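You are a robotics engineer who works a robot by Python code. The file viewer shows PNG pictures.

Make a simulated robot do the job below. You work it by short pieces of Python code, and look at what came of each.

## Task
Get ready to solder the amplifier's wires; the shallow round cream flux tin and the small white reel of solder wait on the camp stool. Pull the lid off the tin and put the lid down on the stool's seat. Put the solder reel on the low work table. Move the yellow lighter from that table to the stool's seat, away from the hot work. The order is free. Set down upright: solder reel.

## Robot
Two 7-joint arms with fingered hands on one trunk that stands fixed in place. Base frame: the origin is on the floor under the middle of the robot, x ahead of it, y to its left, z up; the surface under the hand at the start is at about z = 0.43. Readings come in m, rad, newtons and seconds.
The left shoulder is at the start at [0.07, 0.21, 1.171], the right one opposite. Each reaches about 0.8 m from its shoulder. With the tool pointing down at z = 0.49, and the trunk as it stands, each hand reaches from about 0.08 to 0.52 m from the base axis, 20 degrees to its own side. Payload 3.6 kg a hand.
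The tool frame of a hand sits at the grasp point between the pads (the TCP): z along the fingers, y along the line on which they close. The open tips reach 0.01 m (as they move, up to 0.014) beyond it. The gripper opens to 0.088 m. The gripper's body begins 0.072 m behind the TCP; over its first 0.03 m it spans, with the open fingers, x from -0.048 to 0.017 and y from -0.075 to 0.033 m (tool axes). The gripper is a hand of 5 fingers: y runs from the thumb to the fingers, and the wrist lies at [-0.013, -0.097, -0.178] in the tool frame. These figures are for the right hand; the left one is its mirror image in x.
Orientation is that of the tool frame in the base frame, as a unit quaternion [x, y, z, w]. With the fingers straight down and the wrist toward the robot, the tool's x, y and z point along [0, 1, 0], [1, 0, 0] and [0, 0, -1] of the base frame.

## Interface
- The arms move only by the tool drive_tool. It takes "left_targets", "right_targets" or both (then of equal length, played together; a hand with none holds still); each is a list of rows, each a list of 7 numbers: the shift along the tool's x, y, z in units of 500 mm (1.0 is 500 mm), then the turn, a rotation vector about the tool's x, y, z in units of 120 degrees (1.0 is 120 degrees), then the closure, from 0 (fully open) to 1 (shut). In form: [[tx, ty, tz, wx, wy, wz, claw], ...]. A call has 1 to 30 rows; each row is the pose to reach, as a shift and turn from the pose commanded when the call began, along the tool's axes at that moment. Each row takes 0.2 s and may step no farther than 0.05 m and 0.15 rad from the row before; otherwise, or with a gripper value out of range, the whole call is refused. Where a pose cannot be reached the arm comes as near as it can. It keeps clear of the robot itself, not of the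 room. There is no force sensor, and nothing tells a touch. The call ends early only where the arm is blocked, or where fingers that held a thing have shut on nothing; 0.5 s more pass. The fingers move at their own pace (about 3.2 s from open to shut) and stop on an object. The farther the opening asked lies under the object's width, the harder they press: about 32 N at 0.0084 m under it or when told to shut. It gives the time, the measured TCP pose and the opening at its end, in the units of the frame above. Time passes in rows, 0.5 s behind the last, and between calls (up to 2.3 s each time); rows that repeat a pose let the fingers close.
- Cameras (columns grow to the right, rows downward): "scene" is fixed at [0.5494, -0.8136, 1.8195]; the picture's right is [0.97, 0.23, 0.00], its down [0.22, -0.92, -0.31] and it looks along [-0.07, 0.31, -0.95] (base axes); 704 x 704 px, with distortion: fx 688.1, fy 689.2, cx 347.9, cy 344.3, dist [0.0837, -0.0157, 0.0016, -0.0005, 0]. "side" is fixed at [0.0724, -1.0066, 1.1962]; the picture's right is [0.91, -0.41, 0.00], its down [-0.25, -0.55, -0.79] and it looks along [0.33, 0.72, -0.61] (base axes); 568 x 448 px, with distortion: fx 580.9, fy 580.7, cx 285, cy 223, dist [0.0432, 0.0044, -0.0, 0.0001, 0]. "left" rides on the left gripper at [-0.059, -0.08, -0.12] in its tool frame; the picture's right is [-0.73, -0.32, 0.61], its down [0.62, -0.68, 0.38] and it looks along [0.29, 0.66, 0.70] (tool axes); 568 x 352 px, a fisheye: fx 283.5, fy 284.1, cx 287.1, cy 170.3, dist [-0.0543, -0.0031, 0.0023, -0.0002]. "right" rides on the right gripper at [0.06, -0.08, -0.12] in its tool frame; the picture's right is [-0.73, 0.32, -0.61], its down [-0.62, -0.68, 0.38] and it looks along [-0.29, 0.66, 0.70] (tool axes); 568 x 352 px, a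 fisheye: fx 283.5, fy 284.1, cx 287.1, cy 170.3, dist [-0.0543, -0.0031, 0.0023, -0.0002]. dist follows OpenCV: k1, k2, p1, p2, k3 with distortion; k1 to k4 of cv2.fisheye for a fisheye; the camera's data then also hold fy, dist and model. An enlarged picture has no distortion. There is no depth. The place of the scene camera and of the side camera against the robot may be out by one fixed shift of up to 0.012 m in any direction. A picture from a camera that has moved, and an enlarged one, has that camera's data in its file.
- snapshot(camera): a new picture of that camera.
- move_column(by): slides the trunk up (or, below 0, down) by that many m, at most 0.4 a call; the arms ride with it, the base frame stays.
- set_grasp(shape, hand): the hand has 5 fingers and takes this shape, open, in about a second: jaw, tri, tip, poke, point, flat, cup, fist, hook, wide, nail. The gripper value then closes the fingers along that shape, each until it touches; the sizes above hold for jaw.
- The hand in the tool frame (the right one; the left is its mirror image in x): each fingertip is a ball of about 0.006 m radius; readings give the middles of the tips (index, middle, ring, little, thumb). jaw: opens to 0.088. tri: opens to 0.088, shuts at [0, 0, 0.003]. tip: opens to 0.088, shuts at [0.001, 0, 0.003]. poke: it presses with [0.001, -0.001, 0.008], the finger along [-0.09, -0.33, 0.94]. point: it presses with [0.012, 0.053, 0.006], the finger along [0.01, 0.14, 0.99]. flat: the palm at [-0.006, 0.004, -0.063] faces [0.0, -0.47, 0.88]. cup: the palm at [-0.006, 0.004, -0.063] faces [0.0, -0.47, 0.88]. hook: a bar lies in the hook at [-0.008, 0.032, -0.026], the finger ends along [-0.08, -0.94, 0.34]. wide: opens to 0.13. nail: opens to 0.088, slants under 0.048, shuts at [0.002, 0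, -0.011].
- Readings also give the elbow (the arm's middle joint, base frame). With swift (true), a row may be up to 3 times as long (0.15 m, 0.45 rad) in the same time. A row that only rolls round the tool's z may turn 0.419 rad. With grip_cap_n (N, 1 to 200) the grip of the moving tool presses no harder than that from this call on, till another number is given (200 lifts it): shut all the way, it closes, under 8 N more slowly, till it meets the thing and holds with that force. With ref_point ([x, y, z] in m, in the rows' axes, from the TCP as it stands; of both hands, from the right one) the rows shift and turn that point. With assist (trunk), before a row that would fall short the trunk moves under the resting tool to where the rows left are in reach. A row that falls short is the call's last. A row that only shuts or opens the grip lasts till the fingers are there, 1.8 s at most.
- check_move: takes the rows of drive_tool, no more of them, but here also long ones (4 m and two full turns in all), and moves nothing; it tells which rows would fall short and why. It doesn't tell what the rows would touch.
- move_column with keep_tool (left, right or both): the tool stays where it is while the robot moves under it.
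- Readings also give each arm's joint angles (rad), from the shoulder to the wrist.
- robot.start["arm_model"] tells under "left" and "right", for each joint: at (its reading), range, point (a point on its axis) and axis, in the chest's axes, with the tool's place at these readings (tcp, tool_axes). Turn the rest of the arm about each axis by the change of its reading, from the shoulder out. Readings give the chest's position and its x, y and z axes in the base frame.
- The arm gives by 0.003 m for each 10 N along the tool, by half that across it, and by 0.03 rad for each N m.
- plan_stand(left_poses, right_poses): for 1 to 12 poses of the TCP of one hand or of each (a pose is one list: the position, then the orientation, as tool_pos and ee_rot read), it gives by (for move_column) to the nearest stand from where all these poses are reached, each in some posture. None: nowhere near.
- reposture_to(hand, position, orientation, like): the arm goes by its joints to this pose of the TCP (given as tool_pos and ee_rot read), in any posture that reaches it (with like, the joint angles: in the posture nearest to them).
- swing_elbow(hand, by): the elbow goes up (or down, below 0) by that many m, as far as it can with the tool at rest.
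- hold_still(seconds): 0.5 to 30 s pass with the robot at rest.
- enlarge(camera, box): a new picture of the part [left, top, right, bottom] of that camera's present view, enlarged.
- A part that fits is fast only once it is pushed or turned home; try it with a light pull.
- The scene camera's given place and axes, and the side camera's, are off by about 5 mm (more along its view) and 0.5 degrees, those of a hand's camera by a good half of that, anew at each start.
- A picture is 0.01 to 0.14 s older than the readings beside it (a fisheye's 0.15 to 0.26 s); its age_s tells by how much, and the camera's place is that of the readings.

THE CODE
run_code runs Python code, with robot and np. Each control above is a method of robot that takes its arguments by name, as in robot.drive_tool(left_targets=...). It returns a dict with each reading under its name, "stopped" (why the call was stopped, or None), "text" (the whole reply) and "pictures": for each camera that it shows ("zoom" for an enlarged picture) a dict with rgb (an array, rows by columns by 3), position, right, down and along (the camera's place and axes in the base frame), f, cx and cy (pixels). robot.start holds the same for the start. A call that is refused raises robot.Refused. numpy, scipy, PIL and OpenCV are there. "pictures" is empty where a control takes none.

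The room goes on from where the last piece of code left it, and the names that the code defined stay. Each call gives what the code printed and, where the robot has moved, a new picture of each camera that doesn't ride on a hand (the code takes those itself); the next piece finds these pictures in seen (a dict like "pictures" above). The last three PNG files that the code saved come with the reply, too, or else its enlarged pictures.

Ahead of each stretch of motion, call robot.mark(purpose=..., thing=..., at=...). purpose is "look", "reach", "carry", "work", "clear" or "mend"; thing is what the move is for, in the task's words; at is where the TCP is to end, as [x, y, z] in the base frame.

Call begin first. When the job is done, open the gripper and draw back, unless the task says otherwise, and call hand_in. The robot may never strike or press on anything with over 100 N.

Request:
begin()

```text
The code runs in /workdir/runs/start0.
clock: 0.0
left_tool_pos: [0.4635, 0.0112, 0.7717]
left_ee_rot: [0.707, 0.707, 0.0, -0.001]
left_opening: 0.0877
left_shape: jaw
left_fingertips: [[-0.0051, 0.049, 0.0017], [0.0095, 0.0497, 0.0032], [0.023, 0.0499, -0.0002], [0.0361, 0.048, -0.0158], [0.0009, -0.0505, 0.001]]
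left_joint angles: [0.122, -0.042, -0.583, 1.824, -0.316, -1.403, 0.559]
left_elbow: [0.1312, 0.182, 0.8695]
right_tool_pos: [0.3961, -0.4239, 0.7149]
right_ee_rot: [0.707, 0.707, 0.0, -0.002]
right_opening: 0.0877
right_shape: jaw
right_fingertips: [[0.005, 0.0495, 0.0021], [-0.0093, 0.0495, 0.0035], [-0.0227, 0.0498, -0.0005], [-0.036, 0.048, -0.0158], [0.0, -0.0499, 0.0008]]
right_joint angles: [-0.38, 1.121, -0.183, 1.77, 0.644, -0.529, 0.529]
right_elbow: [0.0472, -0.4852, 1.0308]
trunk travel left (down, up): [-0.706, 0.234]
chest position: [0.0014, -0.0026, 1.1703]
chest axes: [[1.0, 0.0002, -0.0014], [-0.0002, 1.0, 0.0016], [0.0014, -0.0016, 1.0]]
at 0 s; pictures: scene, side
```

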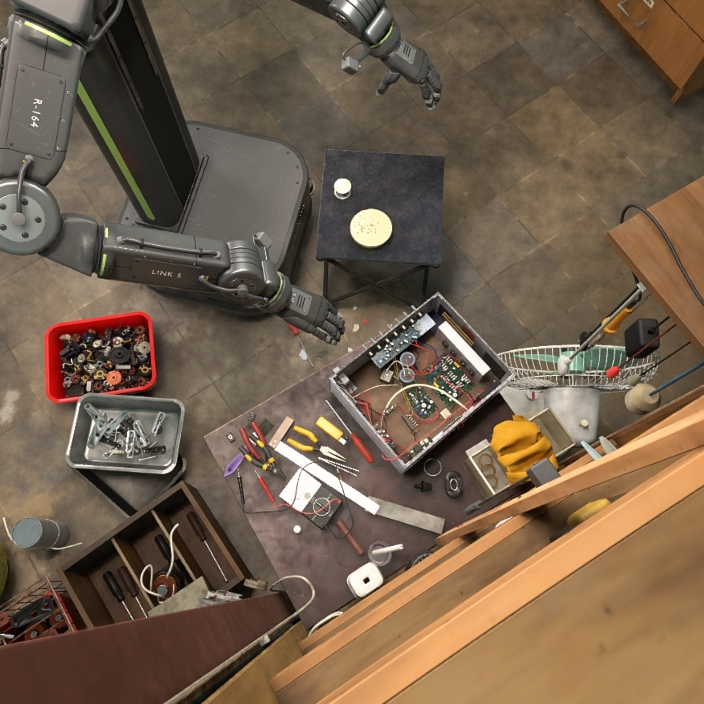

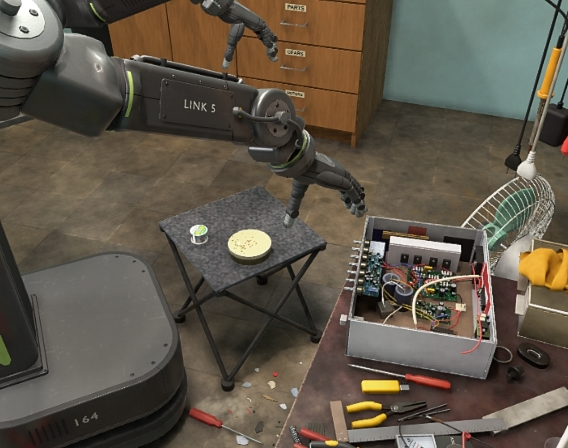

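```python
import os
print(robot.start.keys())
print(robot.start['arm_model'])
from PIL import Image
def save(p,name):
    Image.fromarray(p['rgb']).save(name)
Z={}
for nm,cam,box in [('s_stool','scene',[305,140,455,290]),('d_stool','side',[155,175,335,305]),('s_table','scene',[200,350,460,610])]:
    r=robot.enlarge(camera=cam,box=box)
    p=r['pictures']['zoom']; Z[nm]=p
    print({k:(v if k!='rgb' else v.shape) for k,v in p.items()})
    save(p,nm+'.png')
print({k:(v if k!='rgb' else v.shape) for k,v in robot.start['pictures']['scene'].items()})
```

```text
dict_keys(['stopped', 'text', 'clock', 'left_tool_pos', 'left_ee_rot', 'left_opening', 'left_shape', 'left_fingertips', 'left_joint angles', 'left_elbow', 'right_tool_pos', 'right_ee_rot', 'right_opening', 'right_shape', 'right_fingertips', 'right_joint angles', 'right_elbow', 'trunk travel left (down, up)', 'chest position', 'chest axes', 'pictures', 'arm_model'])
{'left': {'at': [0.12235, -0.04241, -0.58364, 1.82439, -0.31608, -1.40307, 0.55885], 'range': [[-1.15192, 2.96706], [-0.40143, 2.56563], [-2.56563, 2.56563], [0.03491, 2.51327], [-2.86234, 2.86234], [-1.41372, 1.41372], [-3.00197, 3.00197]], 'point': [[0.0683, 0.1443, 0.0], [0.0683, 0.2122, -0.0001], [0.0797, 0.2082, -0.0913], [0.1302, 0.1827, -0.3005], [0.2112, 0.1288, -0.2929], [0.3633, 0.0255, -0.2193], [0.3965, 0.0255, -0.2632]], 'axis': [[0.0, -1.0, 0.0016], [0.9924, 0.0002, 0.1234], [-0.1233, 0.044, 0.9914], [-0.5512, -0.8338, -0.0316], [-0.7679, 0.5217, -0.3717], [-0.4224, -0.8487, -0.3183], [-0.603, 0.0009, 0.7977]], 'slides': [False, False, False, False, False, False, False], 'tcp': [0.4605, 0.0127, -0.3969], 'tool_axes': [[-0.0007, 1.0, -0.0017], [1.0, 0.0007, 0.0015], [0.0015, -0.0017, -1.0]]}, 'right': {'at': [-0.38031, 1.12102, -0.18291, 1.76994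, 0.64368, -0.52936, 0.52953], 'range': [[-1.15192, 2.96706], [-0.40143, 2.56563], [-2.56563, 2.56563], [0.03491, 2.51327], [-2.86234, 2.86234], [-1.41372, 1.41372], [-3.00197, 3.00197]], 'point': [[0.0683, -0.1404, 0.0005], [0.0683, -0.2084, 0.0006], [0.0535, -0.2913, -0.0365], [0.0438, -0.4825, -0.1379], [0.125, -0.484, -0.1921], [0.2969, -0.4335, -0.2764], [0.3301, -0.4336, -0.3203]], 'axis': [[0.0, -1.0, 0.0016], [-0.9291, 0.0006, 0.3698], [-0.1608, -0.9012, -0.4025], [0.4964, -0.4263, 0.7562], [0.868, 0.255, -0.4261], [0.4038, -0.8619, 0.3067], [0.6032, -0.0013, -0.7976]], 'slides': [False, False, False, False, False, False, False], 'tcp': [0.3941, -0.4213, -0.4541], 'tool_axes': [[-0.0011, 1.0, -0.0024], [1.0, 0.0011, 0.0018], [0.0018, -0.0024, -1.0]]}}
{'position': array([ 0.5494, -0.8136,  1.8195]), 'right': array([0.9727, 0.2322, 0.    ]), 'down': array([ 0.2204, -0.9233, -0.3146]), 'along': array([-0.0731,  0.306 , -0.9492]), 'f': 3235.0, 'cx': 201.4, 'cy': 955.9, 'age_s': 0.044, 'rgb': (704, 704, 3)}
{'position': array([ 0.0724, -1.0066,  1.1962]), 'right': array([ 0.9115, -0.4114,  0.    ]), 'down': array([-0.25  , -0.5539, -0.7942]), 'along': array([ 0.3267,  0.7239, -0.6077]), 'f': 1836.2, 'cx': 410.0, 'cy': 169.7, 'age_s': 0.022, 'rgb': (447, 568, 3)}
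{'position': array([ 0.5494, -0.8136,  1.8195]), 'right': array([0.9727, 0.2322, 0.    ]), 'down': array([ 0.2204, -0.9233, -0.3146]), 'along': array([-0.0731,  0.306 , -0.9492]), 'f': 1869.5, 'cx': 400.0, 'cy': -11.2, 'age_s': 0.044, 'rgb': (704, 704, 3)}
{'position': array([ 0.5494, -0.8136,  1.8195]), 'right': array([0.9727, 0.2322, 0.    ]), 'down': array([ 0.2204, -0.9233, -0.3146]), 'along': array([-0.0731,  0.306 , -0.9492]), 'f': 688.1, 'cx': 347.9, 'cy': 344.3, 'fy': 689.2, 'dist': array([ 0.0837, -0.0157,  0.0016, -0.0005,  0.    ]), 'model': 'radial', 'age_s': 0.044, 'rgb': (704, 704, 3)}
at 0 s; pictures: s_stool.png, d_stool.png, s_table.png
```

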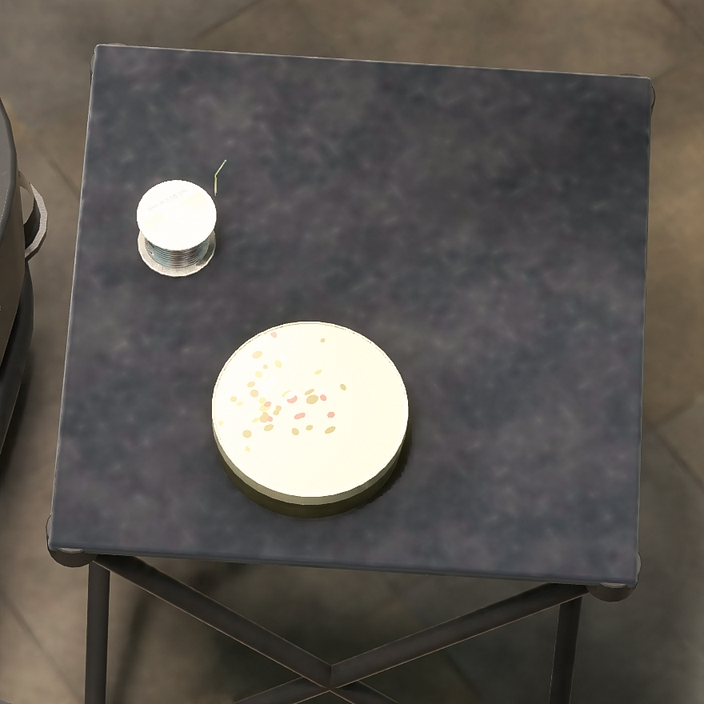

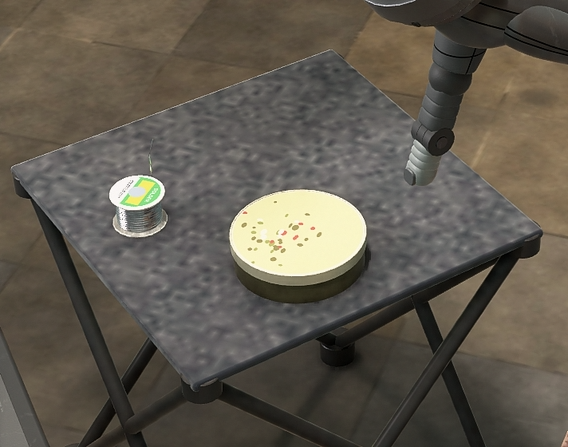

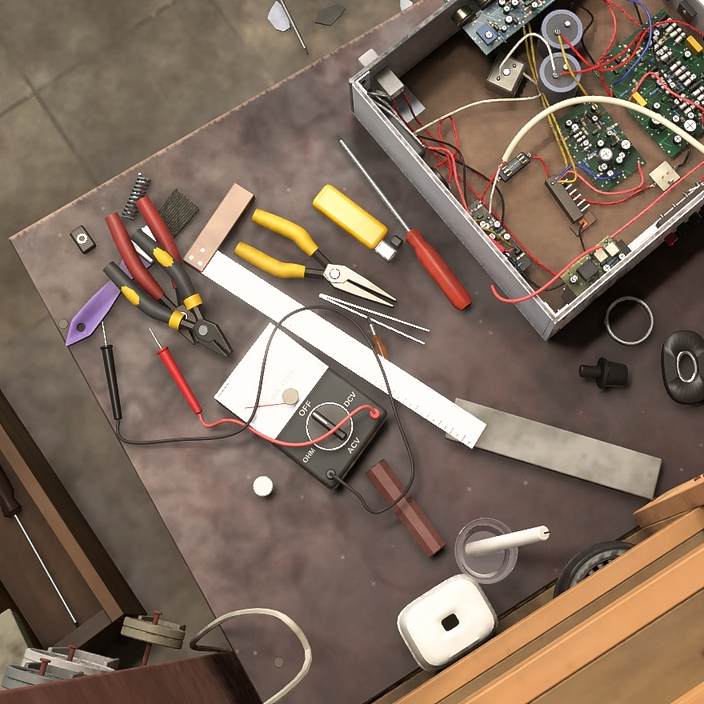

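```python
for nm,cam,box in [('s_tin','scene',[340,198,404,262]),('d_tin','side',[215,215,290,275]),('d_reel','side',[175,210,225,255])]:
    r=robot.enlarge(camera=cam,box=box)
    p=r['pictures']['zoom']; Z[nm]=p
    print({k:(v if k!='rgb' else v.shape) for k,v in p.items()})
    save(p,nm+'.png')
```

```text
{'position': array([ 0.5494, -0.8136,  1.8195]), 'right': array([0.9727, 0.2322, 0.    ]), 'down': array([ 0.2204, -0.9233, -0.3146]), 'along': array([-0.0731,  0.306 , -0.9492]), 'f': 7586.1, 'cx': 86.5, 'cy': 1607.5, 'age_s': 0.044, 'rgb': (704, 704, 3)}
{'position': array([ 0.0724, -1.0066,  1.1962]), 'right': array([ 0.9115, -0.4114,  0.    ]), 'down': array([-0.25  , -0.5539, -0.7942]), 'along': array([ 0.3267,  0.7239, -0.6077]), 'f': 4328.8, 'cx': 525.9, 'cy': 59.4, 'age_s': 0.022, 'rgb': (447, 568, 3)}
{'position': array([ 0.0724, -1.0066,  1.1962]), 'right': array([ 0.9115, -0.4114,  0.    ]), 'down': array([-0.25  , -0.5539, -0.7942]), 'along': array([ 0.3267,  0.7239, -0.6077]), 'f': 5774.2, 'cx': 1127.7, 'cy': 129.1, 'age_s': 0.022, 'rgb': (447, 568, 3)}
at 0 s; pictures: s_tin.png, d_tin.png, d_reel.png
```

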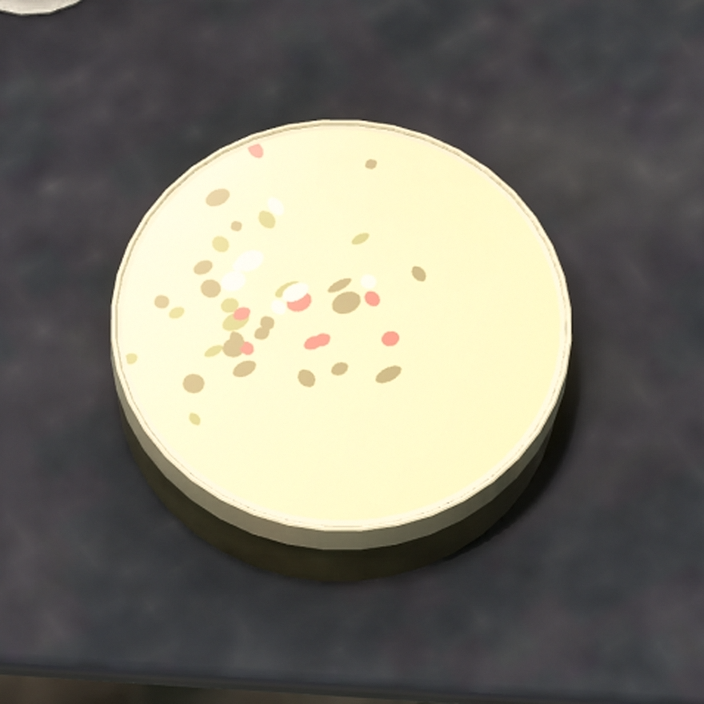

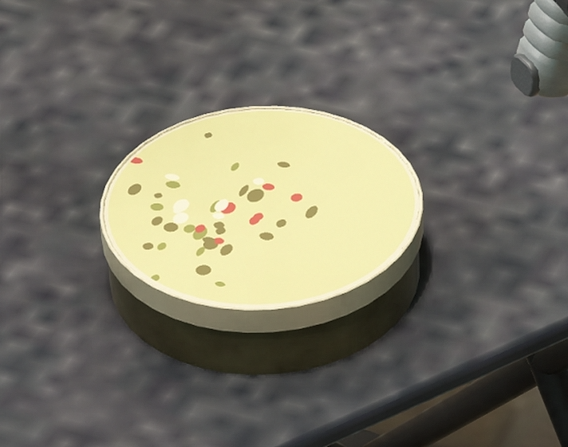

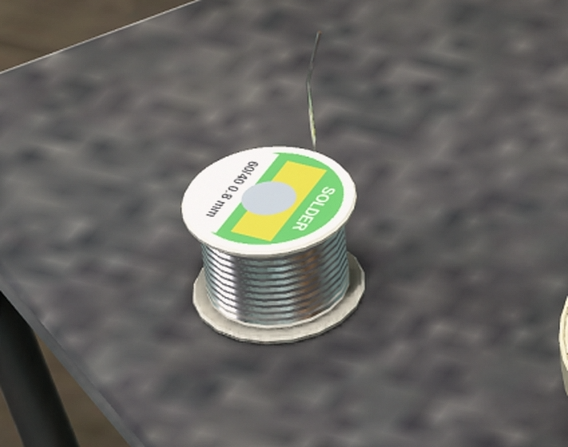

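```python
for nm,cam,box in [('s_reel','scene',[320,165,368,213]),('s_light','scene',[290,390,380,480]),('d_light','side',[325,345,455,448])]:
    r=robot.enlarge(camera=cam,box=box)
    p=r['pictures']['zoom']; Z[nm]=p
    print({k:(v if k!='rgb' else v.shape) for k,v in p.items()})
    save(p,nm+'.png')
```

```text
{'position': array([ 0.5494, -0.8136,  1.8195]), 'right': array([0.9727, 0.2322, 0.    ]), 'down': array([ 0.2204, -0.9233, -0.3146]), 'along': array([-0.0731,  0.306 , -0.9492]), 'f': 10127.4, 'cx': 409.1, 'cy': 2626.1, 'age_s': 0.044, 'rgb': (704, 704, 3)}
{'position': array([ 0.5494, -0.8136,  1.8195]), 'right': array([0.9727, 0.2322, 0.    ]), 'down': array([ 0.2204, -0.9233, -0.3146]), 'along': array([-0.0731,  0.306 , -0.9492]), 'f': 5388.6, 'cx': 452.9, 'cy': -354.9, 'age_s': 0.044, 'rgb': (704, 704, 3)}
{'position': array([ 0.0724, -1.0066,  1.1962]), 'right': array([ 0.9115, -0.4114,  0.    ]), 'down': array([-0.25  , -0.5539, -0.7942]), 'along': array([ 0.3267,  0.7239, -0.6077]), 'f': 2538.4, 'cx': -172.2, 'cy': -530.4, 'age_s': 0.022, 'rgb': (447, 568, 3)}
at 0 s; pictures: s_reel.png, s_light.png, d_light.png
```

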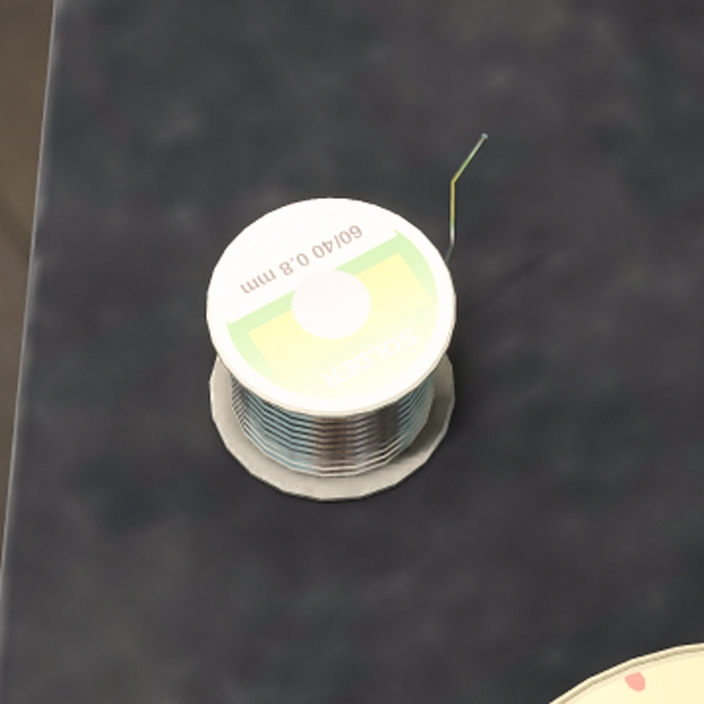

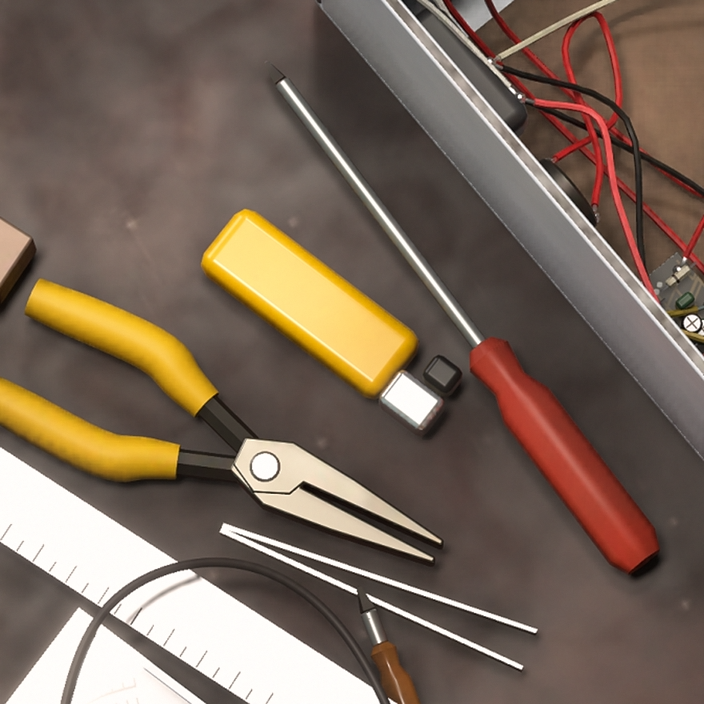

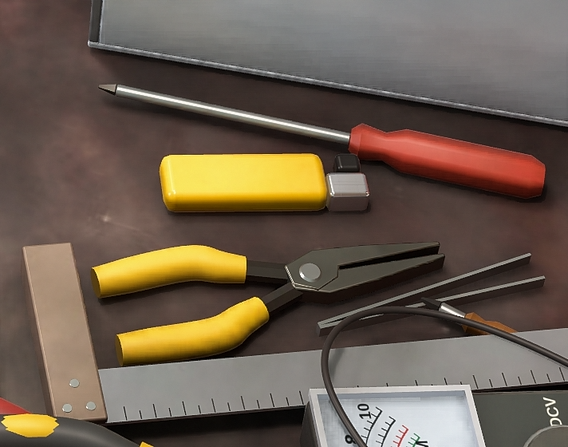

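```python
for cam in ['left','right']:
    r=robot.snapshot(camera=cam)
    p=r['pictures'][cam]; Z[cam+'0']=p
    print({k:(v if k!='rgb' else v.shape) for k,v in p.items()})
    Image.fromarray(p['rgb']).resize((1136,704),Image.LANCZOS).save(cam+'0.png')
```

```text
{'position': array([ 0.3832, -0.0504,  0.8928]), 'right': array([-0.323 , -0.7253, -0.6079]), 'down': array([-0.6819,  0.6237, -0.3818]), 'along': array([ 0.6562,  0.2913, -0.6962]), 'f': 283.5, 'cx': 287.1, 'cy': 170.3, 'fy': 284.1, 'dist': array([-0.0543, -0.0031,  0.0023, -0.0002]), 'model': 'fisheye', 'age_s': 0.25, 'rgb': (352, 568, 3)}
{'position': array([ 0.3166, -0.364 ,  0.8342]), 'right': array([ 0.3244, -0.7263,  0.6061]), 'down': array([-0.6819, -0.6236, -0.3823]), 'along': array([ 0.6556, -0.2893, -0.6975]), 'f': 283.5, 'cx': 287.1, 'cy': 170.3, 'fy': 284.1, 'dist': array([-0.0543, -0.0031,  0.0023, -0.0002]), 'model': 'fisheye', 'age_s': 0.217, 'rgb': (352, 568, 3)}
at 0 s; pictures: left0.png, right0.png
```

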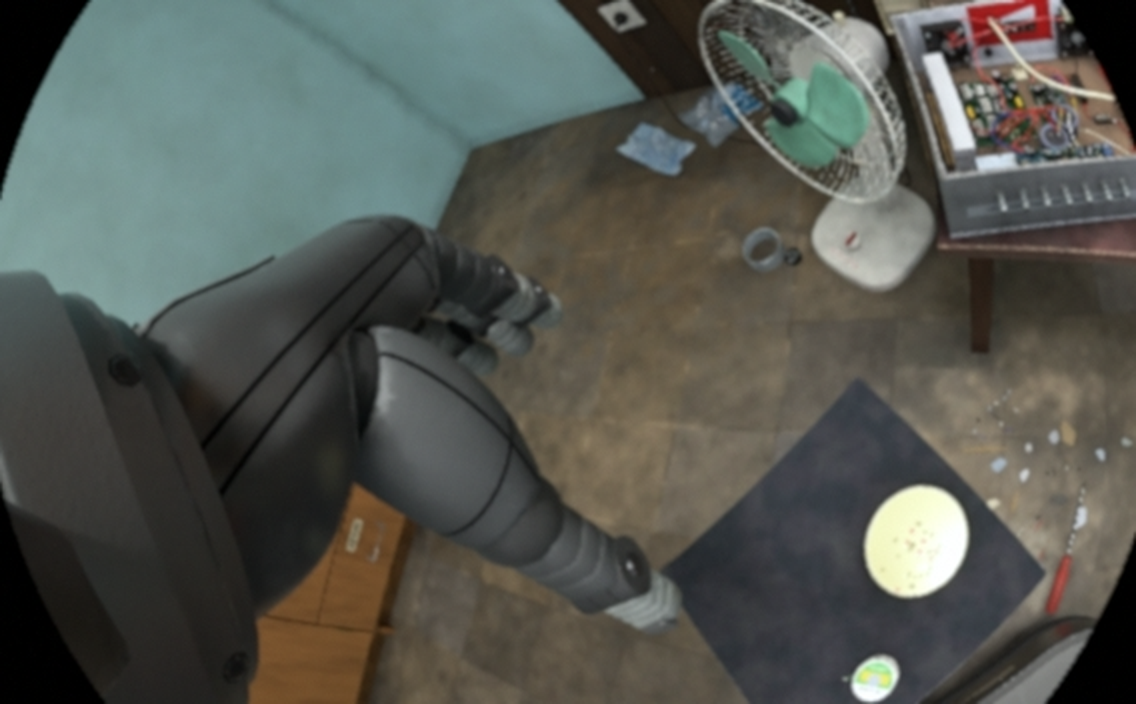

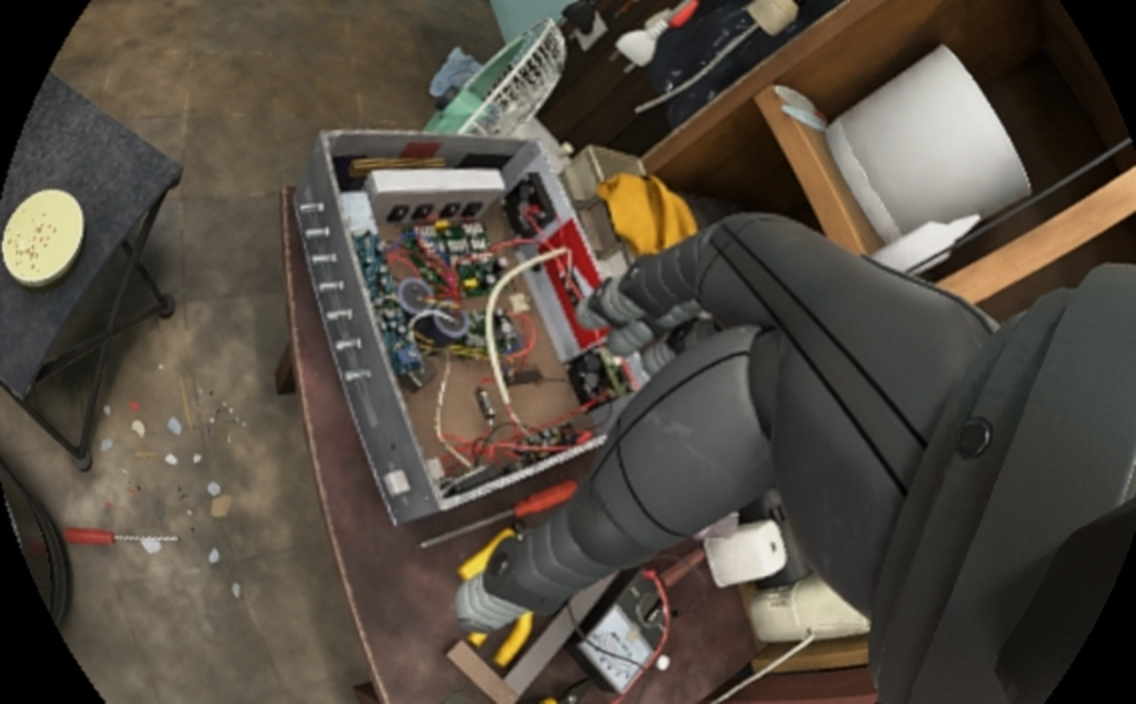

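```python
import cv2
from scipy.spatial.transform import Rotation as Rot, Slerp
from scipy.optimize import least_squares
np.set_printoptions(precision=4,suppress=True)
def Rm(p): return np.array([p['right'],p['down'],p['along']])
def ray(p,u,v):
    K=np.array([[p['f'],0,p['cx']],[0,p.get('fy',p['f']),p['cy']],[0,0,1.]])
    pt=np.array([[[u,v]]],float)
    if p.get('model')=='fisheye': x,y=cv2.fisheye.undistortPoints(pt,K,np.array(p['dist'],float))[0,0]
    elif 'dist' in p: x,y=cv2.undistortPoints(pt,K,np.array(p['dist'],float))[0,0]
    else: x,y=(u-p['cx'])/p['f'],(v-p['cy'])/p['f']
    d=Rm(p).T@np.array([x,y,1]); return np.array(p['position']),d/np.linalg.norm(d)
def proj(p,X):
    X=np.atleast_2d(X); c=(X-p['position'])@Rm(p).T
    K=np.array([[p['f'],0,p['cx']],[0,p.get('fy',p['f']),p['cy']],[0,0,1.]])
    if p.get('model')=='fisheye': return cv2.fisheye.projectPoints(c[None].astype(float),np.zeros(3),np.zeros(3),K,np.array(p['dist'],float))[0].reshape(-1,2)
    if 'dist' in p: return cv2.projectPoints(c.astype(float),np.zeros(3),np.zeros(3),K,np.array(p['dist'],float))[0].reshape(-1,2)
    return c[:,:2]/c[:,2:]*p['f']+[p['cx'],p['cy']]
def tri(*obs):
    A=np.zeros((3,3));b=np.zeros(3);rs=[ray(*o) for o in obs]
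    for o,d in rs:
        M=np.eye(3)-np.outer(d,d);A+=M;b+=M@o
    X=np.linalg.solve(A,b)
    return X,[round(float(np.linalg.norm(np.cross(X-o,d))),4) for o,d in rs]
def onz(p,u,v,z):
    o,d=ray(p,u,v); return o+d*(z-o[2])/d[2]
print('tin pink rim',tri((Z['s_tin'],256,151),(Z['d_tin'],137,160.5)))
print('tin pink',tri((Z['s_tin'],390.5,338.5),(Z['d_tin'],296,197)))
print('tin olive',tri((Z['s_tin'],371,164),(Z['d_tin'],208,135)))
print('tin olive2',tri((Z['s_tin'],194,383),(Z['d_tin'],203,270)))
print('tin c',tri((Z['s_tin'],341,325),(Z['d_tin'],262,207),(Z['left0'],916/2,541/2),(Z['right0'],43/2,236/2)))
print('reel top',tri((Z['s_reel'],331,304),(Z['d_reel'],268,198)))
print('reel top',tri((Z['s_reel'],331,304),(Z['d_reel'],268,198),(Z['left0'],875/2,679/2)))
print('wire tip',tri((Z['s_reel'],485,135),(Z['d_reel'],319,32)))
for a,b in [((96,45),(12,167)),((652,79),(331,50)),((637,582),(542,231)),((50,545),(193,385))]:
    print('stool',tri((Z['s_stool'],*a),(Z['d_stool'],*b)))
print('plier pivot',tri((Z['s_light'],265,466),(Z['d_light'],309,272)))
print('screw tip',tri((Z['s_light'],272,66),(Z['d_light'],99,88)))
print('lighter metal',tri((Z['s_light'],411,399),(Z['d_light'],348,184)))
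print('lighter black',tri((Z['s_light'],442,373),(Z['d_light'],347,160)))
print('tweezer',tri((Z['s_light'],537,631),(Z['d_light'],530,256)),tri((Z['s_light'],523,667),(Z['d_light'],544,278)))
```

```text
tin pink rim (array([ 0.3935, -0.0088,  0.3586]), [0.0025, 0.0025])
tin pink (array([ 0.4316, -0.0461,  0.3589]), [0.0028, 0.0028])
tin olive (array([ 0.4183, -0.0058,  0.3583]), [0.0027, 0.0027])
tin olive2 (array([ 0.3932, -0.0666,  0.359 ]), [0.0025, 0.0025])
tin c (array([ 0.4242, -0.043 ,  0.3581]), [0.0041, 0.005, 0.0037, 0.004])
reel top (array([0.329 , 0.0475, 0.3586]), [0.0024, 0.0024])
reel top (array([0.3306, 0.0505, 0.3555]), [0.0025, 0.0034, 0.0029])
wire tip (array([0.3503, 0.0666, 0.3877]), [0.0024, 0.0024])
stool (array([0.2588, 0.1548, 0.3292]), [0.0019, 0.0019])
stool (array([0.5509, 0.2084, 0.3245]), [0.0041, 0.0041])
stool (array([ 0.5998, -0.0851,  0.3279]), [0.0038, 0.0038])
stool (array([ 0.3077, -0.1374,  0.3329]), [0.0026, 0.0026])
plier pivot (array([ 0.4458, -0.5929,  0.4366]), [0.0031, 0.0031])
screw tip (array([ 0.4211, -0.4886,  0.4305]), [0.0031, 0.0031])
lighter metal (array([ 0.4784, -0.5676,  0.4372]), [0.0029, 0.0029])
lighter black (array([ 0.4843, -0.5587,  0.4368]), [0.0033, 0.0033])
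tweezer (array([ 0.5234, -0.6166,  0.4309]), [0.0034, 0.0034]) (array([ 0.522 , -0.6264,  0.4315]), [0.0034, 0.0034])
at 0 s; pictures: none, as the robot has not moved
```

```python
for nm,cam,box in [('d_rh','side',[245,120,385,235]),('s_rh','scene',[245,245,355,355]),('s_lh','scene',[335,15,450,130])]:
    r=robot.enlarge(camera=cam,box=box)
    p=r['pictures']['zoom']; Z[nm]=p
def pose(r,h): return np.array(r[h+'_tool_pos']),Rot.from_quat(r[h+'_ee_rot'])
def tips(r,h):
    P,R=pose(r,h); return P+R.apply(np.array(r[h+'_fingertips']))
def draw(p,pts,name,rad=0.006,scale=1,lines=None):
    im=cv2.resize(p['rgb'],None,fx=scale,fy=scale,interpolation=cv2.INTER_CUBIC).copy()
    for X in pts:
        uv=(proj(p,X)[0]+0.5)*scale-0.5; d=(X-p['position'])@p['along']
        if d>0 and abs(uv).max()<5000: cv2.circle(im,(int(uv[0]*16),int(uv[1]*16)),int(rad/d*p['f']*scale*16),(255,0,0),1,cv2.LINE_AA,4)
    for L in (lines or []):
        uv=(proj(p,np.array(L))+0.5)*scale-0.5
        cv2.polylines(im,[(uv*16).astype(np.int32)],False,(0,255,255),1,cv2.LINE_AA,4)
    Image.fromarray(im).save(name)
S=robot.start
allt=np.vstack([tips(S,'left'),tips(S,'right')])
draw(Z['d_rh'],allt,'a.png',scale=2);draw(Z['s_rh'],allt,'b.png',scale=1.5);draw(Z['s_lh'],allt,'c.png',scale=1.5)
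```

```text
at 0 s; pictures: a.png, b.png, c.png
```

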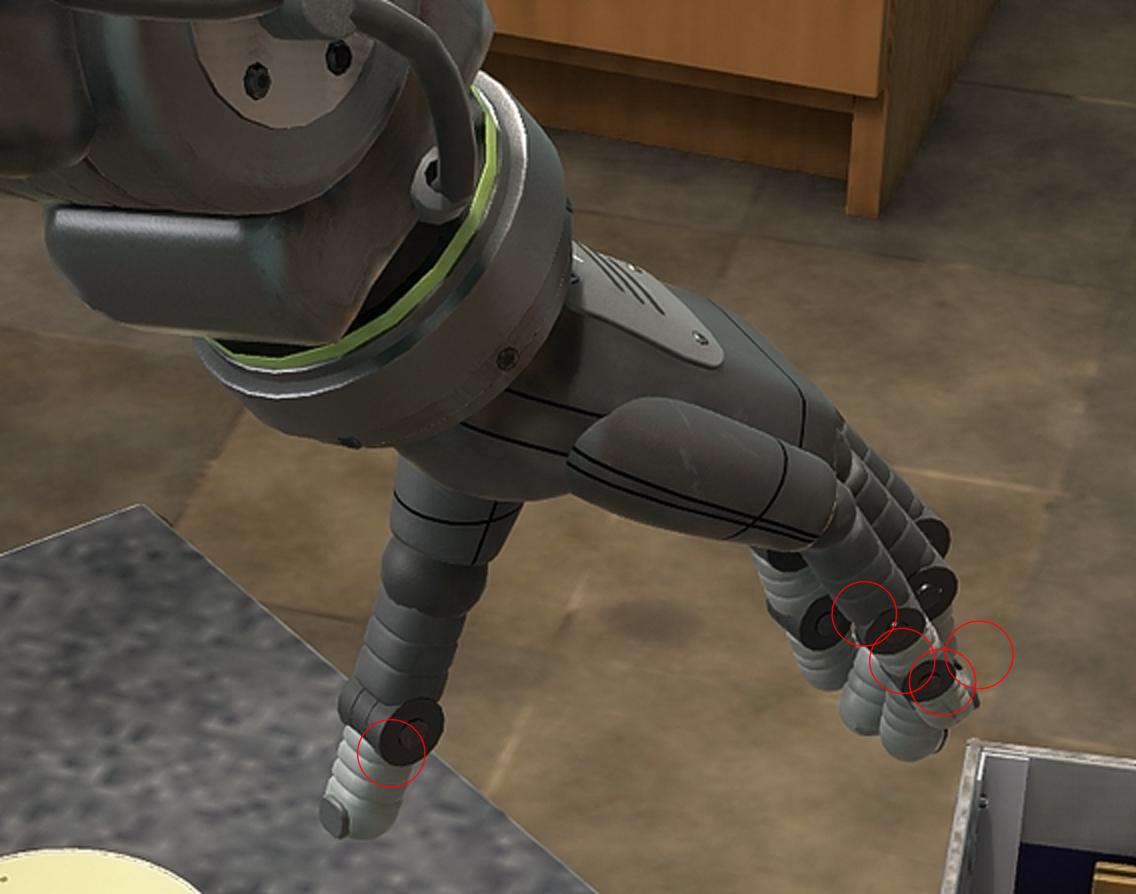

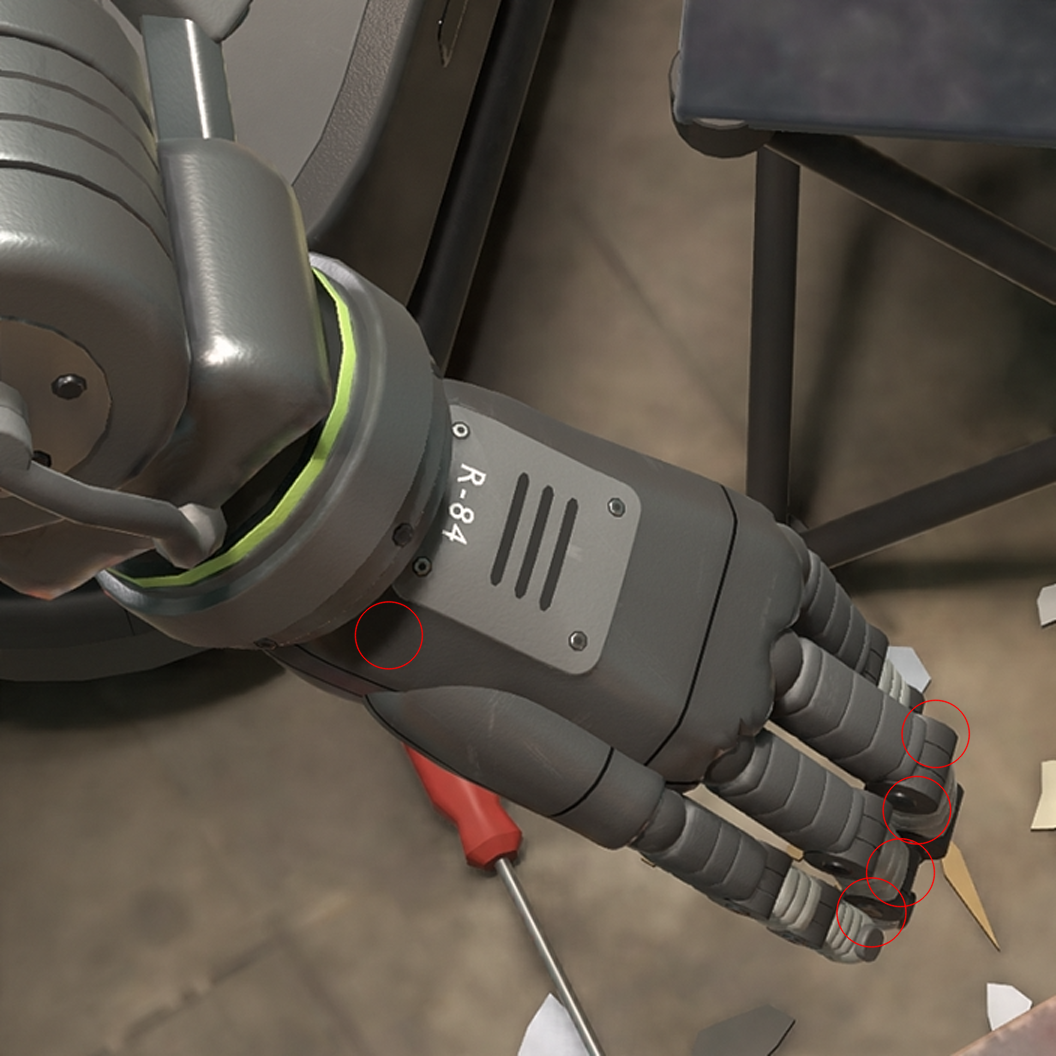

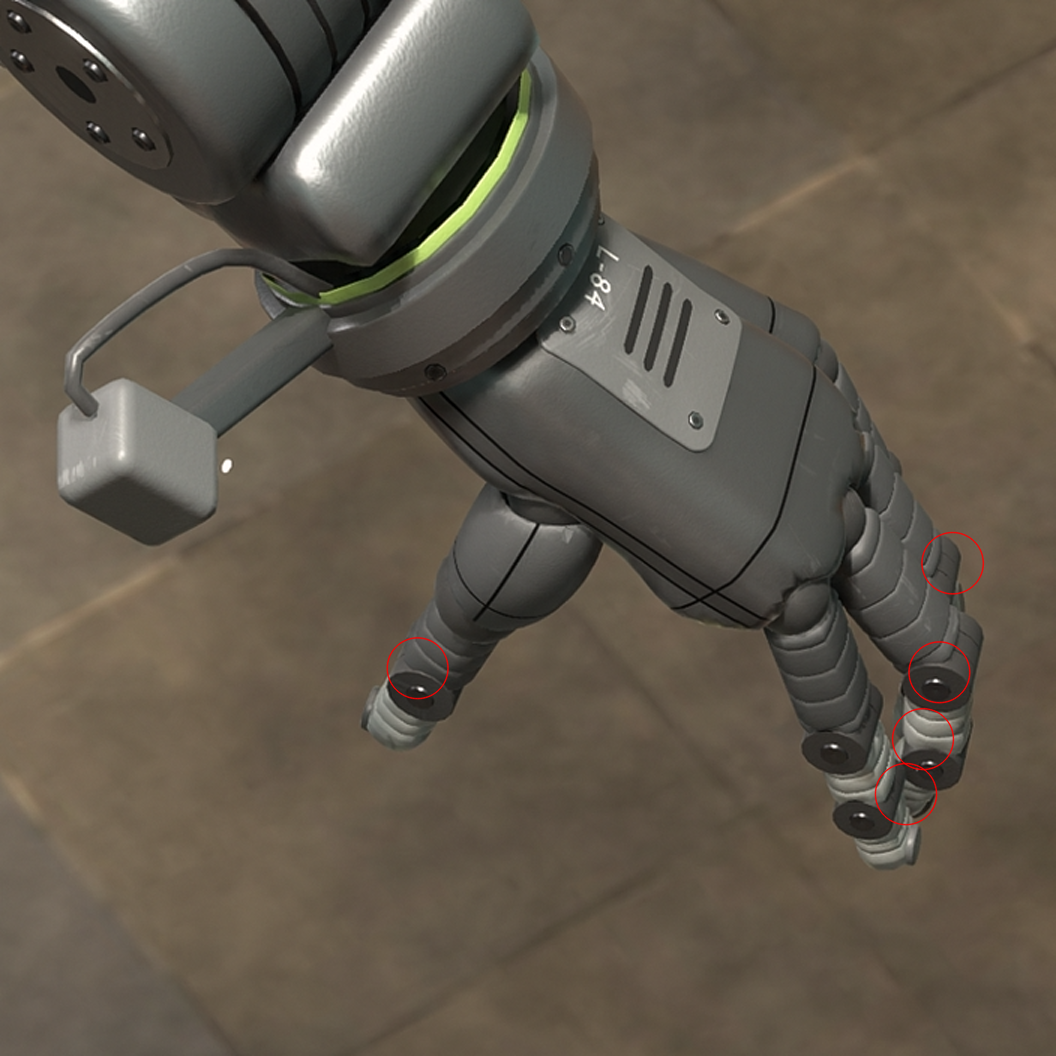

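```python
def zoom(nm,cam,box):
    p=robot.enlarge(camera=cam,box=[int(b) for b in box])['pictures']['zoom']; p['cam']=cam; Z[nm]=p; return p
zoom('d_lh','side',[205,0,295,75]); draw(Z['d_lh'],allt,'a.png',scale=2)
zoom('l_tin','left',[400,225,530,352]); draw(Z['l_tin'],[],'b.png',scale=2)
zoom('r_tin','right',[0,70,100,170]); draw(Z['r_tin'],[],'c.png',scale=2)
for k in ['l_tin','r_tin']: print({k:(v if k!='rgb' else v.shape) for k,v in Z[k].items()})
```

```text
{'position': array([ 0.3832, -0.0504,  0.8928]), 'right': array([-0.323 , -0.7253, -0.6079]), 'down': array([-0.6819,  0.6237, -0.3818]), 'along': array([ 0.6562,  0.2913, -0.6962]), 'f': 293.4, 'cx': -61.4, 'cy': -61.4, 'age_s': 0.25, 'rgb': (568, 568, 3), 'cam': 'left'}
{'position': array([ 0.3166, -0.364 ,  0.8342]), 'right': array([ 0.3244, -0.7263,  0.6061]), 'down': array([-0.6819, -0.6236, -0.3823]), 'along': array([ 0.6556, -0.2893, -0.6975]), 'f': 265.0, 'cx': 568.2, 'cy': 568.2, 'age_s': 0.217, 'rgb': (568, 568, 3), 'cam': 'right'}
at 0 s; pictures: a.png, b.png, c.png
```

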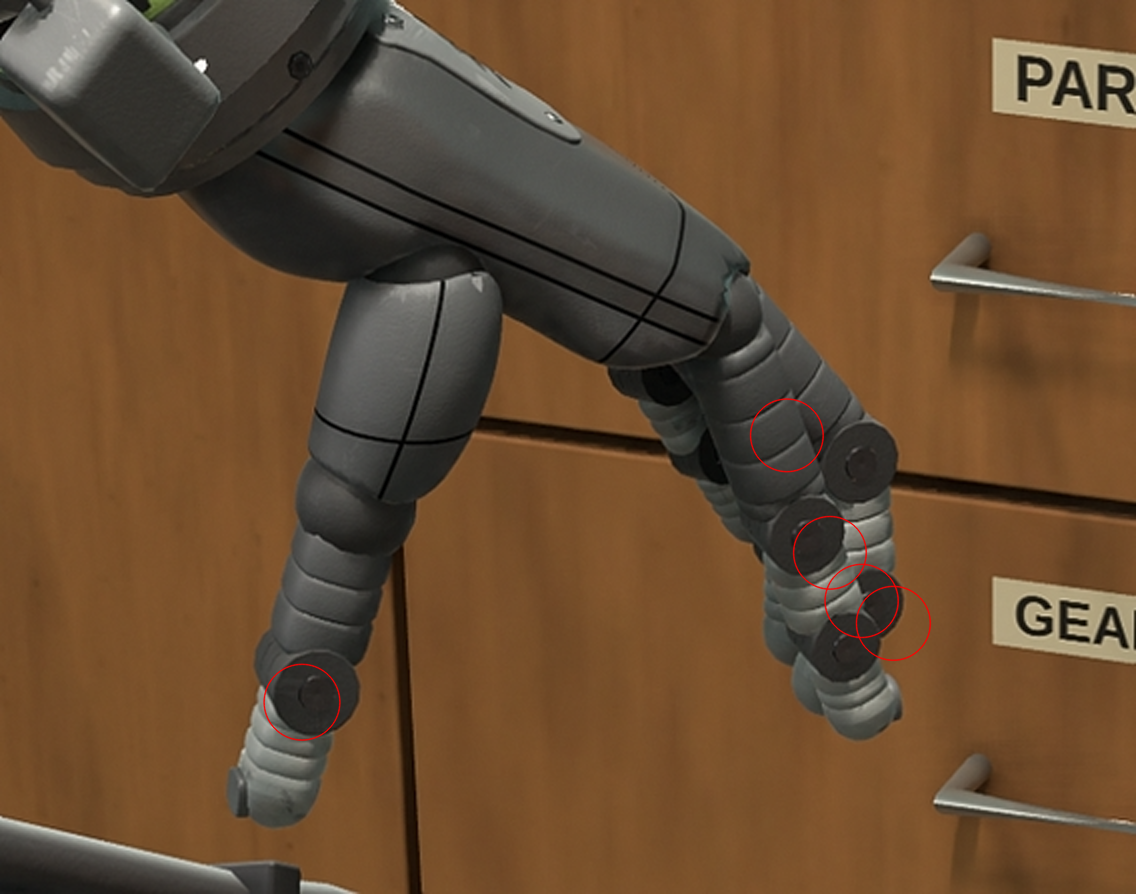

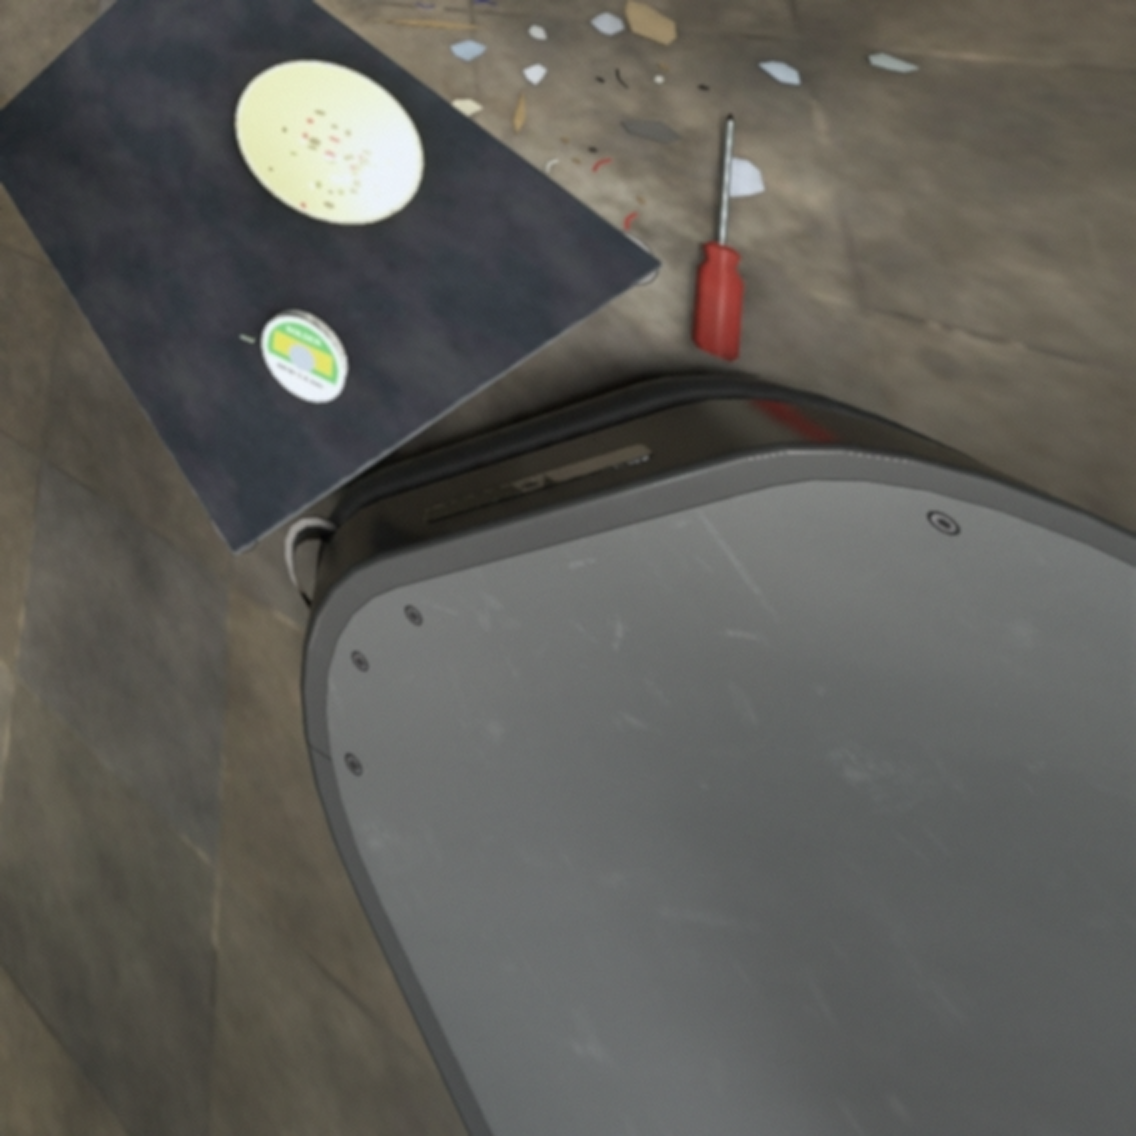

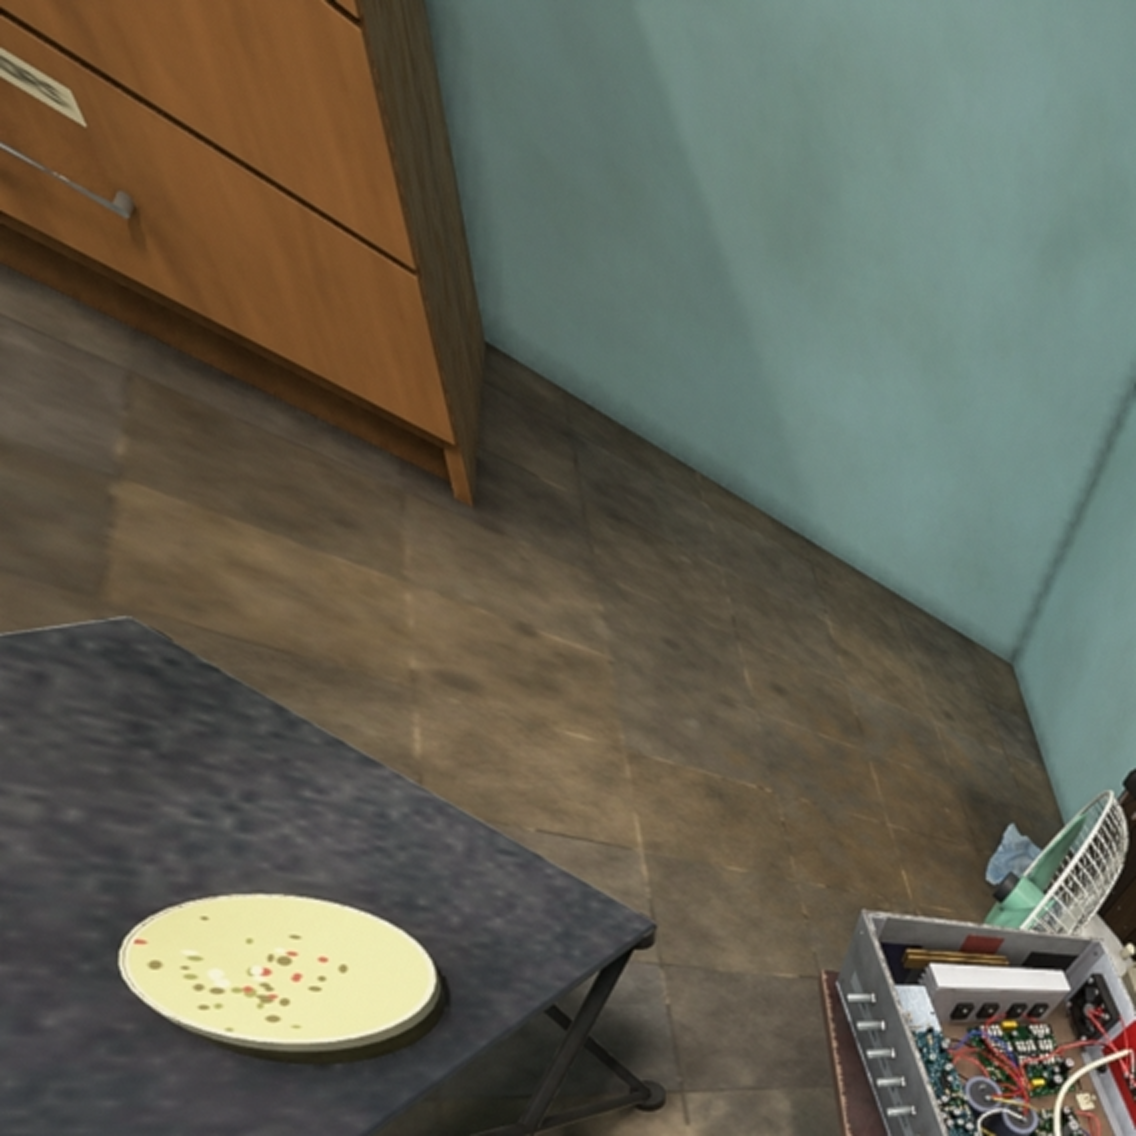

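```python
zoom('l_f','left',[200,110,400,330]); draw(Z['l_f'],allt,'a.png',scale=2)
zoom('r_f','right',[180,110,380,330]); draw(Z['r_f'],allt,'b.png',scale=2)
zoom('s_floor','scene',[270,285,400,415]); draw(Z['s_floor'],[],'c.png',scale=1.5)
```

```text
at 0 s; pictures: a.png, b.png, c.png
```

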